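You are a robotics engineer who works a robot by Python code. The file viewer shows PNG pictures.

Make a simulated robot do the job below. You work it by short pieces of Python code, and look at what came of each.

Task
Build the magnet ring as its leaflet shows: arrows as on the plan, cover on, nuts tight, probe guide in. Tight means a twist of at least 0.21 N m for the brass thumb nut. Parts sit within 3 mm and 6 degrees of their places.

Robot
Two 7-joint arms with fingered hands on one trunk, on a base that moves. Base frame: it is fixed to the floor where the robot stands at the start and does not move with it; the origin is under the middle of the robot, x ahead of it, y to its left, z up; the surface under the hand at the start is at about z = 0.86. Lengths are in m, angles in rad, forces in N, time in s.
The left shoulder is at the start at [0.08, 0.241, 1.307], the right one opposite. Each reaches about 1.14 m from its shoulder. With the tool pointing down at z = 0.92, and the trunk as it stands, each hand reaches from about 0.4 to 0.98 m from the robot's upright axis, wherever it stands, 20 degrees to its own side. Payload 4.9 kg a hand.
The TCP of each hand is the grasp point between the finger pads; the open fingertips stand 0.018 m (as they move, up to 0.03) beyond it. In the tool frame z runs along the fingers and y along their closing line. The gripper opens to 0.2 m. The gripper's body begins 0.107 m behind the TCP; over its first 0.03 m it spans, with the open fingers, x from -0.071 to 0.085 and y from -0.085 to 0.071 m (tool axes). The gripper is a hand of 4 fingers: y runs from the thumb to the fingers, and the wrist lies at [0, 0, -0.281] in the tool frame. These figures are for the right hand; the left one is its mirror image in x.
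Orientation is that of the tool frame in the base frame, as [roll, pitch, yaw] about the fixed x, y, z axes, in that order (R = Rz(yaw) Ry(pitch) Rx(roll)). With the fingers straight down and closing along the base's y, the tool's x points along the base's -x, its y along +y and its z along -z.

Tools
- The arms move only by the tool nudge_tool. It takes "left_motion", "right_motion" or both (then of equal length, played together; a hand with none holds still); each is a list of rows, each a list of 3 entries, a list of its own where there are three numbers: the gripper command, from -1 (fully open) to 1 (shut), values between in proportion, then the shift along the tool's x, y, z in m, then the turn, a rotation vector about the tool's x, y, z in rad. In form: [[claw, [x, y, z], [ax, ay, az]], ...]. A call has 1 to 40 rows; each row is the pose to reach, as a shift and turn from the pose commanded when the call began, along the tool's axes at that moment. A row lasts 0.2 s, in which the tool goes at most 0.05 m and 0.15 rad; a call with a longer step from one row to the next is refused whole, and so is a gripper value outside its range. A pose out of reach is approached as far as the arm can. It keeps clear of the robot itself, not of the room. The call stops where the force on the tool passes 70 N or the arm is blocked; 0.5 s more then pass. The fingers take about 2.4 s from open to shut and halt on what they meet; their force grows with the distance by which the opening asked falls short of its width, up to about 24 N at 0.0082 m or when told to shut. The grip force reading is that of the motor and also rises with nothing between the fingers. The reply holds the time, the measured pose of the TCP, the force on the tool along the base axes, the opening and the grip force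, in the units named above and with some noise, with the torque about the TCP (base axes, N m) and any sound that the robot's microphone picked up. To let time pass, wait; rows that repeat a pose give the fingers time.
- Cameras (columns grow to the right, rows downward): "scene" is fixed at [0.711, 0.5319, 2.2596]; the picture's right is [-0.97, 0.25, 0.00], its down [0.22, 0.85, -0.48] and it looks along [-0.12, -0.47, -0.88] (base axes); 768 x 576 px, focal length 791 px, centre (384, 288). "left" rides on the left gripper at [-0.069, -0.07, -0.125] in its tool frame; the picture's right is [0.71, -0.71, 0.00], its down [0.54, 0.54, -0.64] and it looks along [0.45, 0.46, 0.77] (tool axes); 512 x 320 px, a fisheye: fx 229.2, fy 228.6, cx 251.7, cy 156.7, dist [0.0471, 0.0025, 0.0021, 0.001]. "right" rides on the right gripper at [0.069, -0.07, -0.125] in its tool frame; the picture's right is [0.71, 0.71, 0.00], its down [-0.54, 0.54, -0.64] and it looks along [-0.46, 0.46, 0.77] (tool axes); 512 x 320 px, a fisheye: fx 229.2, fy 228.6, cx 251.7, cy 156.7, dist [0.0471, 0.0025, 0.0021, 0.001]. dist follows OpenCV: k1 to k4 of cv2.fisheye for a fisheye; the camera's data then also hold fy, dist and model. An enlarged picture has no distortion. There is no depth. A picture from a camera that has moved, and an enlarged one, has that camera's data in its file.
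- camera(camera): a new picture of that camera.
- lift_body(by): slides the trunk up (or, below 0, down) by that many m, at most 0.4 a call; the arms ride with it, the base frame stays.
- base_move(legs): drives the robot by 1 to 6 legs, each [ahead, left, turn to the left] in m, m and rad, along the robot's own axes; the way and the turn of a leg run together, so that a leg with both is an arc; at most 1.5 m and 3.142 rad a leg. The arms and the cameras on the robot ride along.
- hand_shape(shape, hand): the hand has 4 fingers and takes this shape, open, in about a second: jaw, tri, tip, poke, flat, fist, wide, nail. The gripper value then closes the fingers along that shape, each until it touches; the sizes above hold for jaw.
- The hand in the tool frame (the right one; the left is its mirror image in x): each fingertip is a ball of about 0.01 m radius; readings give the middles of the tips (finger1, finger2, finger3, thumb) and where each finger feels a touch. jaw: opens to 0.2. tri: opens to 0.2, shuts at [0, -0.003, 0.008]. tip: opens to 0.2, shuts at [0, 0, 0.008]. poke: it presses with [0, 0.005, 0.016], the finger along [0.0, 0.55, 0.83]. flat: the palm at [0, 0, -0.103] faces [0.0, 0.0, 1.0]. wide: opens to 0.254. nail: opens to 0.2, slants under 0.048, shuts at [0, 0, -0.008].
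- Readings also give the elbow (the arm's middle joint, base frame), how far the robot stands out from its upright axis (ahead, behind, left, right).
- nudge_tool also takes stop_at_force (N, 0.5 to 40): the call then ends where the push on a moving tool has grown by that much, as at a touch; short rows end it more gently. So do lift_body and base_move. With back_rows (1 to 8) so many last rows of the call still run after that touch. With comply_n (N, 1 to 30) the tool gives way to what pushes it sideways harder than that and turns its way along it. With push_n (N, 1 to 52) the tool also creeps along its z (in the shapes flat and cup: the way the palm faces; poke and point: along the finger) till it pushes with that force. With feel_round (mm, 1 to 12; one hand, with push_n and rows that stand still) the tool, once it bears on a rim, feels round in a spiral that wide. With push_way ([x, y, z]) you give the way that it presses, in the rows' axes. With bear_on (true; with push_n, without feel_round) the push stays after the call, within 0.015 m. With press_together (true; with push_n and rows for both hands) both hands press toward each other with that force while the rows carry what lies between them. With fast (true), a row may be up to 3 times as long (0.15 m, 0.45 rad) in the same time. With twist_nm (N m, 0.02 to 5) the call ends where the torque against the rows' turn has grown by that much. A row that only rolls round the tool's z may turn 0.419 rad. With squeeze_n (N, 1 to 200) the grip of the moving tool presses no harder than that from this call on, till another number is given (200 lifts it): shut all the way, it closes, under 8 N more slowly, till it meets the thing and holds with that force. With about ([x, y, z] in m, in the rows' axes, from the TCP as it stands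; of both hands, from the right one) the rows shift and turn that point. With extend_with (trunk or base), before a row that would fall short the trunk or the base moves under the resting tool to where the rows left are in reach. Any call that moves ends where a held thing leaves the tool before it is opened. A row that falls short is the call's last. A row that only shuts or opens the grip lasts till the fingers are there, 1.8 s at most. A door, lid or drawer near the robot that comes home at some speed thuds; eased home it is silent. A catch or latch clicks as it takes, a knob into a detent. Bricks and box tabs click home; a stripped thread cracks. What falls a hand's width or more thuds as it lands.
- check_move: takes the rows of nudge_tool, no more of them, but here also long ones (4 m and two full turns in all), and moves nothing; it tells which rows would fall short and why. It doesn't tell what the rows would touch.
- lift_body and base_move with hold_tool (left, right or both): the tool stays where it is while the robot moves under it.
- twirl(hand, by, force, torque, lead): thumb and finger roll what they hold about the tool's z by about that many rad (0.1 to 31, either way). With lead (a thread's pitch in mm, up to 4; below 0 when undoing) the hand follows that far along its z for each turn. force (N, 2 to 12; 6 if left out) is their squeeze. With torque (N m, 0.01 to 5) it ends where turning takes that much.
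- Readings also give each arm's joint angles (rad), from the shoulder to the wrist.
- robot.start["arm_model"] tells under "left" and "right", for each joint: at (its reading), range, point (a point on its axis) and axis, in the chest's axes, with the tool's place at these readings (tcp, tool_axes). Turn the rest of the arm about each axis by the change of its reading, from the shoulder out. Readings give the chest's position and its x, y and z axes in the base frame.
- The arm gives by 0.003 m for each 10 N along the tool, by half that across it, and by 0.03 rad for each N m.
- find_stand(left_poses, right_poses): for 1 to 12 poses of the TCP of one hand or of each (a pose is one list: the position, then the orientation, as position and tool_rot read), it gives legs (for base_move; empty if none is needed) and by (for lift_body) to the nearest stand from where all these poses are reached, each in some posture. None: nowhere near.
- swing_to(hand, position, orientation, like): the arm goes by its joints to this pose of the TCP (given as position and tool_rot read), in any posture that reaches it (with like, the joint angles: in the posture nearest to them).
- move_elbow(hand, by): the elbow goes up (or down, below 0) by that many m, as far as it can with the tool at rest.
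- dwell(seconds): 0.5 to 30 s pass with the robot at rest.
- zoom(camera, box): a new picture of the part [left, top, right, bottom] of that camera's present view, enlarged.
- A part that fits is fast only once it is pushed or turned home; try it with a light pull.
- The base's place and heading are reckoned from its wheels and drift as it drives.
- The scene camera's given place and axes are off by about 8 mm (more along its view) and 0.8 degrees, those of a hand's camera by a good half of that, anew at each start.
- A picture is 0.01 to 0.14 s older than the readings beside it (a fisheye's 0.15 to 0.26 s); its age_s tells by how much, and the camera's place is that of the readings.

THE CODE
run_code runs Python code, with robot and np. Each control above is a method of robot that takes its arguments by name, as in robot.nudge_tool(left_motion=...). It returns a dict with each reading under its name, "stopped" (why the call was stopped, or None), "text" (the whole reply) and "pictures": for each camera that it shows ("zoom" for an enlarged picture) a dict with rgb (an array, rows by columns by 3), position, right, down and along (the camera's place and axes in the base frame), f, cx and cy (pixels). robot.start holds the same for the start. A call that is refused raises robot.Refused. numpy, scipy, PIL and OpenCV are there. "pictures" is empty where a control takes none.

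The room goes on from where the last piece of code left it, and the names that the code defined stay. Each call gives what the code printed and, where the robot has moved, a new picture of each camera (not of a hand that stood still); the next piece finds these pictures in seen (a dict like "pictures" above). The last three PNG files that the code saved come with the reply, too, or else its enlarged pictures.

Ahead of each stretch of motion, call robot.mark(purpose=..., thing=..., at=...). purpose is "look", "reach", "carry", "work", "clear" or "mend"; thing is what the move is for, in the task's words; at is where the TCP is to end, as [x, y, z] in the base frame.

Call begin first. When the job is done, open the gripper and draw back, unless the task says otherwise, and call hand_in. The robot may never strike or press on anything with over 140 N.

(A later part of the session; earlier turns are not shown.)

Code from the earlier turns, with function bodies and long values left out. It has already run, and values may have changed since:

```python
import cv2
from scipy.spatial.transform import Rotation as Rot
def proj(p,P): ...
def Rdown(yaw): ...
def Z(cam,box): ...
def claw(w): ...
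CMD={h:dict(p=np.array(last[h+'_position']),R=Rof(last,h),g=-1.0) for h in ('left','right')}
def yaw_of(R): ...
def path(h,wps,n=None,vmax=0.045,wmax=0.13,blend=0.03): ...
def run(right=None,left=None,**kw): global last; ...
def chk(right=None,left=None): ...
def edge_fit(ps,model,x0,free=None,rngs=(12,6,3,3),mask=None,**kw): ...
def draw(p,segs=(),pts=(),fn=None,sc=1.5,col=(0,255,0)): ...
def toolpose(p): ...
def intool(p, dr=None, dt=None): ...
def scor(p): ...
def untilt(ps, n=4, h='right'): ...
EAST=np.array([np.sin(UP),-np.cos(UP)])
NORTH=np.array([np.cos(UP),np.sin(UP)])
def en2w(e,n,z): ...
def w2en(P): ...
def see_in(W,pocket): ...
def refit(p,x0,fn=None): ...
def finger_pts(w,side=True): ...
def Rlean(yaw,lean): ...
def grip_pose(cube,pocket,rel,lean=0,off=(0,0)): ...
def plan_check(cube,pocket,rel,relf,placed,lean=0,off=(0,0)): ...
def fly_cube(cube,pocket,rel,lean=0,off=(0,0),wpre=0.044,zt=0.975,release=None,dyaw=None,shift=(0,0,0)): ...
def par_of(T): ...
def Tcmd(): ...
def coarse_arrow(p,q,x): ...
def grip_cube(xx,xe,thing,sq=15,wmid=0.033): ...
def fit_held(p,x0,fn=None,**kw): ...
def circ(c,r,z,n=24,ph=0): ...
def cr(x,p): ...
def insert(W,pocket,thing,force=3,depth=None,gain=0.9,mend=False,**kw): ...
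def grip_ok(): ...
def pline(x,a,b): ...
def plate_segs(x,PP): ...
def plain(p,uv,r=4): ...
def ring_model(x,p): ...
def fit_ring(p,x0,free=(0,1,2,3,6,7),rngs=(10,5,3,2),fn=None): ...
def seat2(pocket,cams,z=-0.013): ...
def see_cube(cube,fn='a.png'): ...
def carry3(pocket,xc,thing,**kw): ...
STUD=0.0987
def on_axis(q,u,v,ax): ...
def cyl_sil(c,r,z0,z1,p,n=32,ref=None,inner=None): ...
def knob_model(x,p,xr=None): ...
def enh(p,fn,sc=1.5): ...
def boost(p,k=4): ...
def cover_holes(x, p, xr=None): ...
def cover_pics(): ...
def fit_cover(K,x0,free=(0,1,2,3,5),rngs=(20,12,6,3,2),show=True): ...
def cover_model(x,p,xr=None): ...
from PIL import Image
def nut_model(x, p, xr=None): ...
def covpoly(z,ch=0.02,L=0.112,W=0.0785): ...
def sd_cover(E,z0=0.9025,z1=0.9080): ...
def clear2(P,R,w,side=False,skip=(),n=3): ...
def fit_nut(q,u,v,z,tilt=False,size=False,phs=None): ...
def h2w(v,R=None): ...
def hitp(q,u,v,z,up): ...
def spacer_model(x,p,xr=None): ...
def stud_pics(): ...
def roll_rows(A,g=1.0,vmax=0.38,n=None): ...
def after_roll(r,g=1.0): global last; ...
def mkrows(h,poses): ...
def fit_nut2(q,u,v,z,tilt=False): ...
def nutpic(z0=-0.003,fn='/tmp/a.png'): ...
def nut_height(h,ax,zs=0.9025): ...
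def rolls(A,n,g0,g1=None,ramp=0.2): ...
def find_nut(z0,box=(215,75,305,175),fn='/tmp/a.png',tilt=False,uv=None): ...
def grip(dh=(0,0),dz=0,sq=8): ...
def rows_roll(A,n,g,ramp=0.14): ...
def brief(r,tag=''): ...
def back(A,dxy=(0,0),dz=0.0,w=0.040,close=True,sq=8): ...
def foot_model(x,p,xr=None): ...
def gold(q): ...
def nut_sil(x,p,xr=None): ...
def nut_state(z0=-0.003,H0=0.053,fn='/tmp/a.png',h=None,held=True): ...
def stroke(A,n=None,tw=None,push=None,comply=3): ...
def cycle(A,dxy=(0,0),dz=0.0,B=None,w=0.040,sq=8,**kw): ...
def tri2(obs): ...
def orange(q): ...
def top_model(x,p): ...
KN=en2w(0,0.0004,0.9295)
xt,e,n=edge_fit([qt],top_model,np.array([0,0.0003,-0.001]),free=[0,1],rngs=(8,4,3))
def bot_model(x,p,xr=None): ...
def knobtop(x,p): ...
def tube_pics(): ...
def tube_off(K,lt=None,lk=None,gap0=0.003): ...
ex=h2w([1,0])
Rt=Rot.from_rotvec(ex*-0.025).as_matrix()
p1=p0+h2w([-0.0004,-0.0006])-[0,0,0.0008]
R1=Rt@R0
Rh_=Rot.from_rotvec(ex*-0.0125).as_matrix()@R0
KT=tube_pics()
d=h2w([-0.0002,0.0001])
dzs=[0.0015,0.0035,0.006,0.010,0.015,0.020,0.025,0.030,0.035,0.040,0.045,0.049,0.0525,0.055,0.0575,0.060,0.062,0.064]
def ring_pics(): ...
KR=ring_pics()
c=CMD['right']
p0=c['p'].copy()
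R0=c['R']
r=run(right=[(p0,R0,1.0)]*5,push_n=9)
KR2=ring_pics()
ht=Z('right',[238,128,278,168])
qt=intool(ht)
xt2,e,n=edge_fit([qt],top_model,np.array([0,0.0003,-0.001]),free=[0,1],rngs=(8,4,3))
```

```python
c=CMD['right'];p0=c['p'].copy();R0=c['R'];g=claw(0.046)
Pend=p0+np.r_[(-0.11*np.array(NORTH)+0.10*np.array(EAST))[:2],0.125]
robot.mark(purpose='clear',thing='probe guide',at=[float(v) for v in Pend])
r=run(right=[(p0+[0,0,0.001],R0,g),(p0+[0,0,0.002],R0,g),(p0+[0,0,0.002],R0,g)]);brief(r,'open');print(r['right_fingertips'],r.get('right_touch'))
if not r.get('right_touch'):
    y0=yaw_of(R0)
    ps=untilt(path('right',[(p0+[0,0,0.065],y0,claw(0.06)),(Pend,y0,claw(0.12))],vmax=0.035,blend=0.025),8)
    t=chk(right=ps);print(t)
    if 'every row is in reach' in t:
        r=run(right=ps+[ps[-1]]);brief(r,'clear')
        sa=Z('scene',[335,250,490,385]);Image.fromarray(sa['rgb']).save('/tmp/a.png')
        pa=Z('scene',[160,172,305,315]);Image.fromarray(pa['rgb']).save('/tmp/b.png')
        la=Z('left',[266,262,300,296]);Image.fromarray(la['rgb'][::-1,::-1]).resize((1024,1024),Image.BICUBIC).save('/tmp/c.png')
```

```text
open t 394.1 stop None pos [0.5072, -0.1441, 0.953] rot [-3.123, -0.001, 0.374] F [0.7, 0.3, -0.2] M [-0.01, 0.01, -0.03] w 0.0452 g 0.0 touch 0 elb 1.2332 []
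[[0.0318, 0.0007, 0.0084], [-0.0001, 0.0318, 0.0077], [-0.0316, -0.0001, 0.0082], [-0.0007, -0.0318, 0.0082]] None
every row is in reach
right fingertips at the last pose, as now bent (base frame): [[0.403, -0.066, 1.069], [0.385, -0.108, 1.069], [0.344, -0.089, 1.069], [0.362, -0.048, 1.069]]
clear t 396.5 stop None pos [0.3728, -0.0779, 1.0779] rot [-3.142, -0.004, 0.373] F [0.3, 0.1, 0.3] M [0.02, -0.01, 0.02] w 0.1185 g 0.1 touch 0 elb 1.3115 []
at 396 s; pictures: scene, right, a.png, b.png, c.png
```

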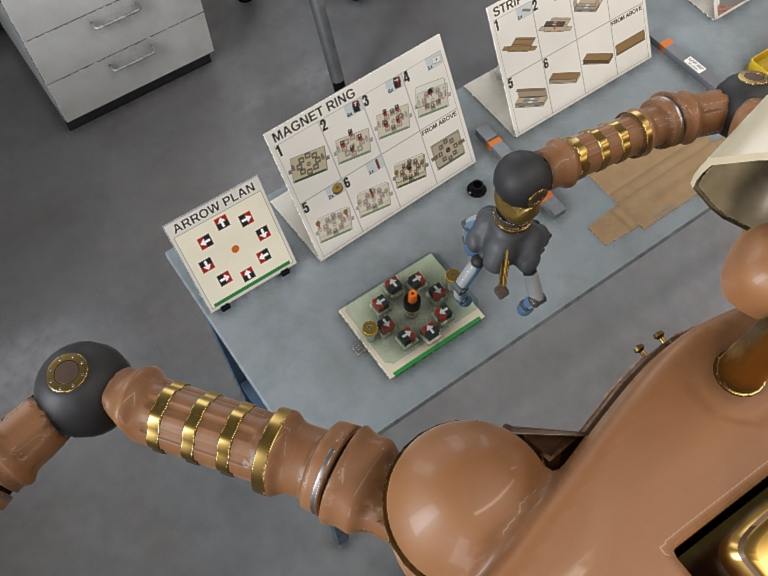

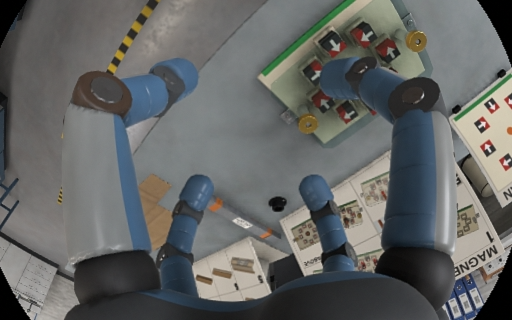

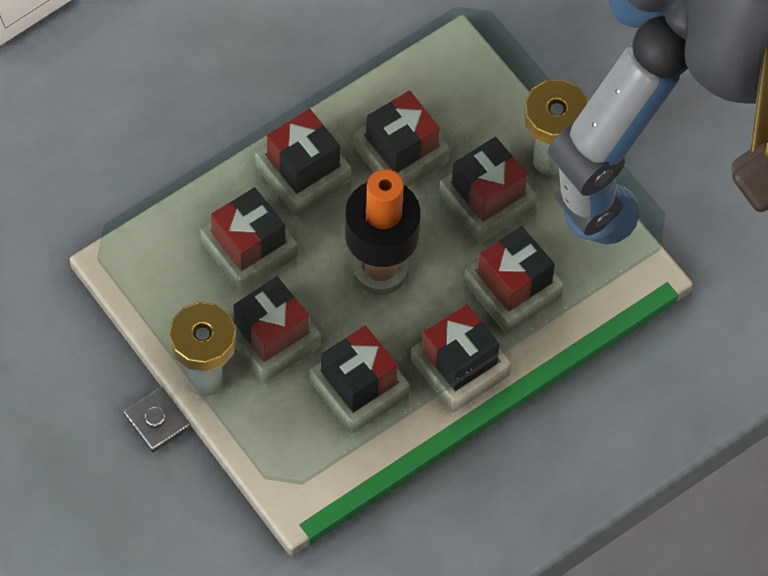

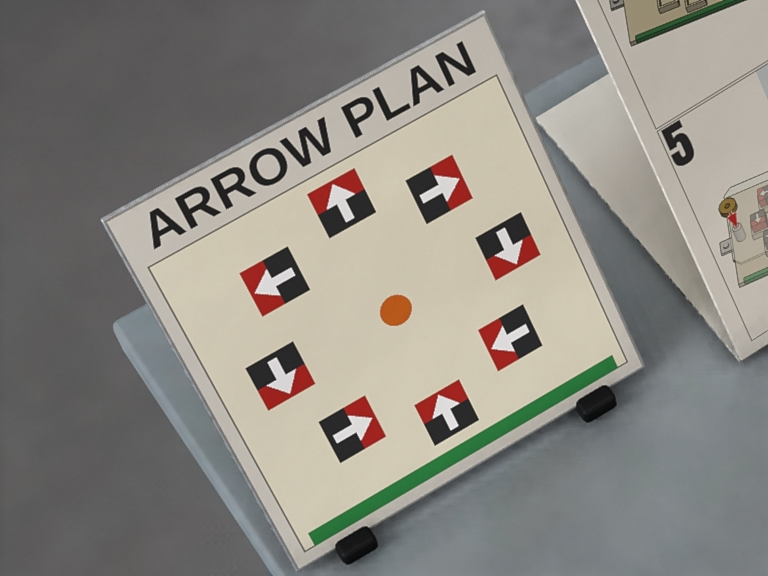

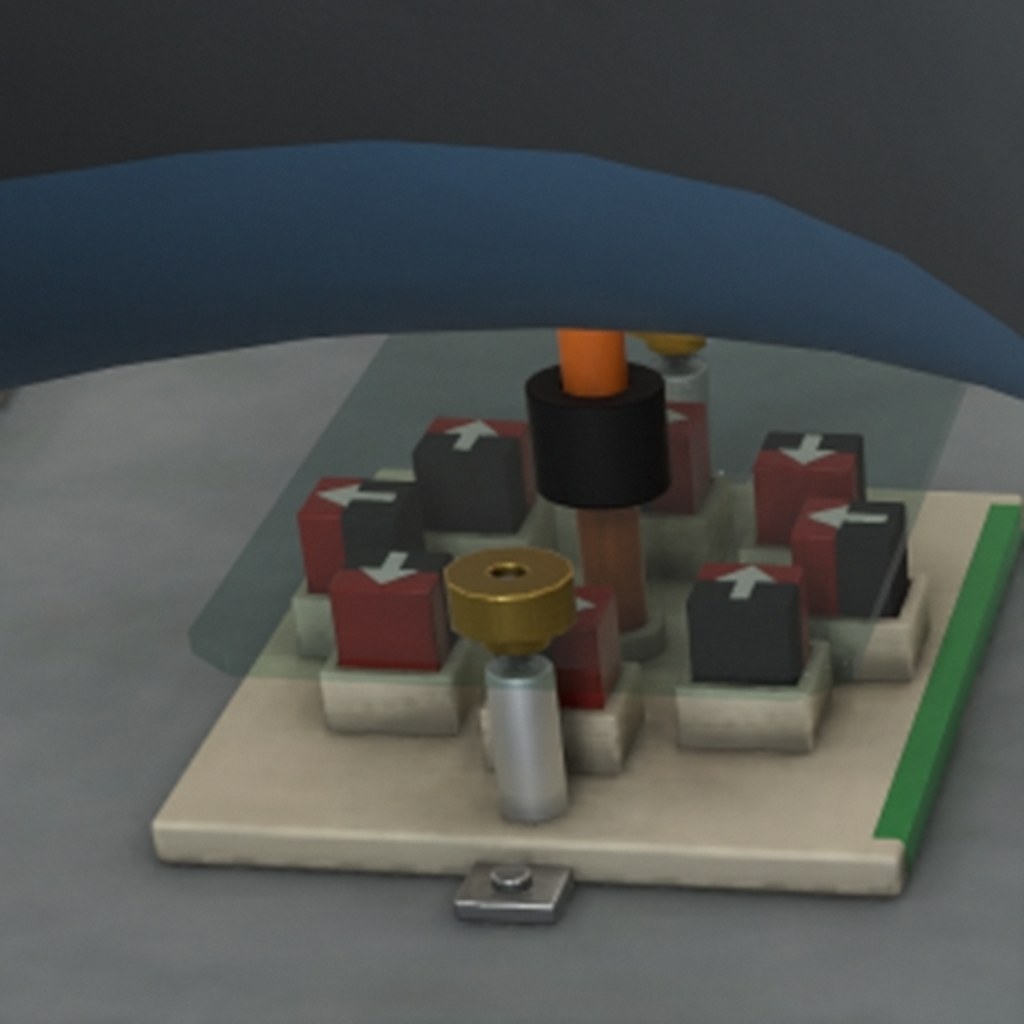

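```python
ims=[]
for nm,s,ref in (('W',-1,21.8),('E',1,2.8)):
    P=en2w(s*STUD,0,0.9225);u,v=proj(scor(seen['scene']),P)[0]
    q=scor(Z('scene',[u-20,v-15,u+20,v+15]));G=gold(q);best=None
    for ph in np.arange(0,np.pi/6,np.pi/24):
        x,e,n=edge_fit([G],nut_sil,np.r_[P,ph,0.0151,0.0098,0.00428,0,0],free=[0,1,3],rngs=(14,7,3),step=3,thr=8)
        if best is None or e<best[1]: best=(x,e,n)
    x=best[0];print(nm,w2en(x[:3]),'flats now',round(np.degrees(x[3])%30,1),'when tightened',ref,best[1:]);ims.append(draw(q,nut_model(x,q),sc=0.66))
q=scor(Z('scene',[392,280,432,320]));x,e,n=edge_fit([q],top_model,en2w(0,0,0.955),free=[0,1],rngs=(16,8,3));print('guide top',w2en(x),e,n)
ims.append(draw(q,top_model(x,q),sc=0.66));Image.fromarray(np.hstack(ims)).save('/tmp/a.png')
```

```text
W [-0.0988  0.0001  0.9225] flats now 23.5 when tightened 21.8 (0.586550611654122, 241)
E [0.0991 0.0001 0.9225] flats now 4.4 when tightened 2.8 (0.16480903226290902, 161)
guide top [-0.     -0.0008  0.955 ] 0.5304761169382262 70
at 396 s; pictures: a.png
```

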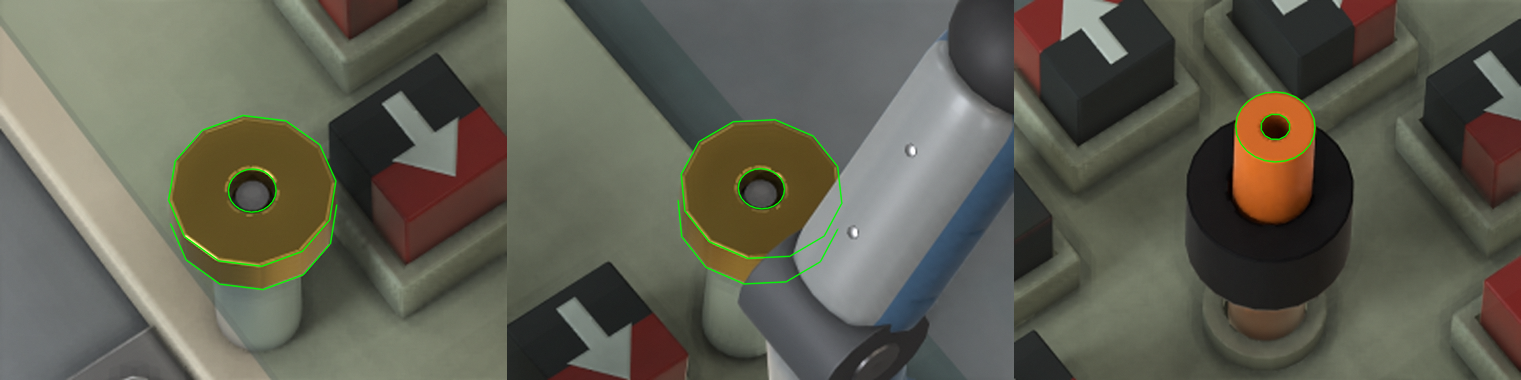

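Request:
hand_in()

```text
Handed in.
```

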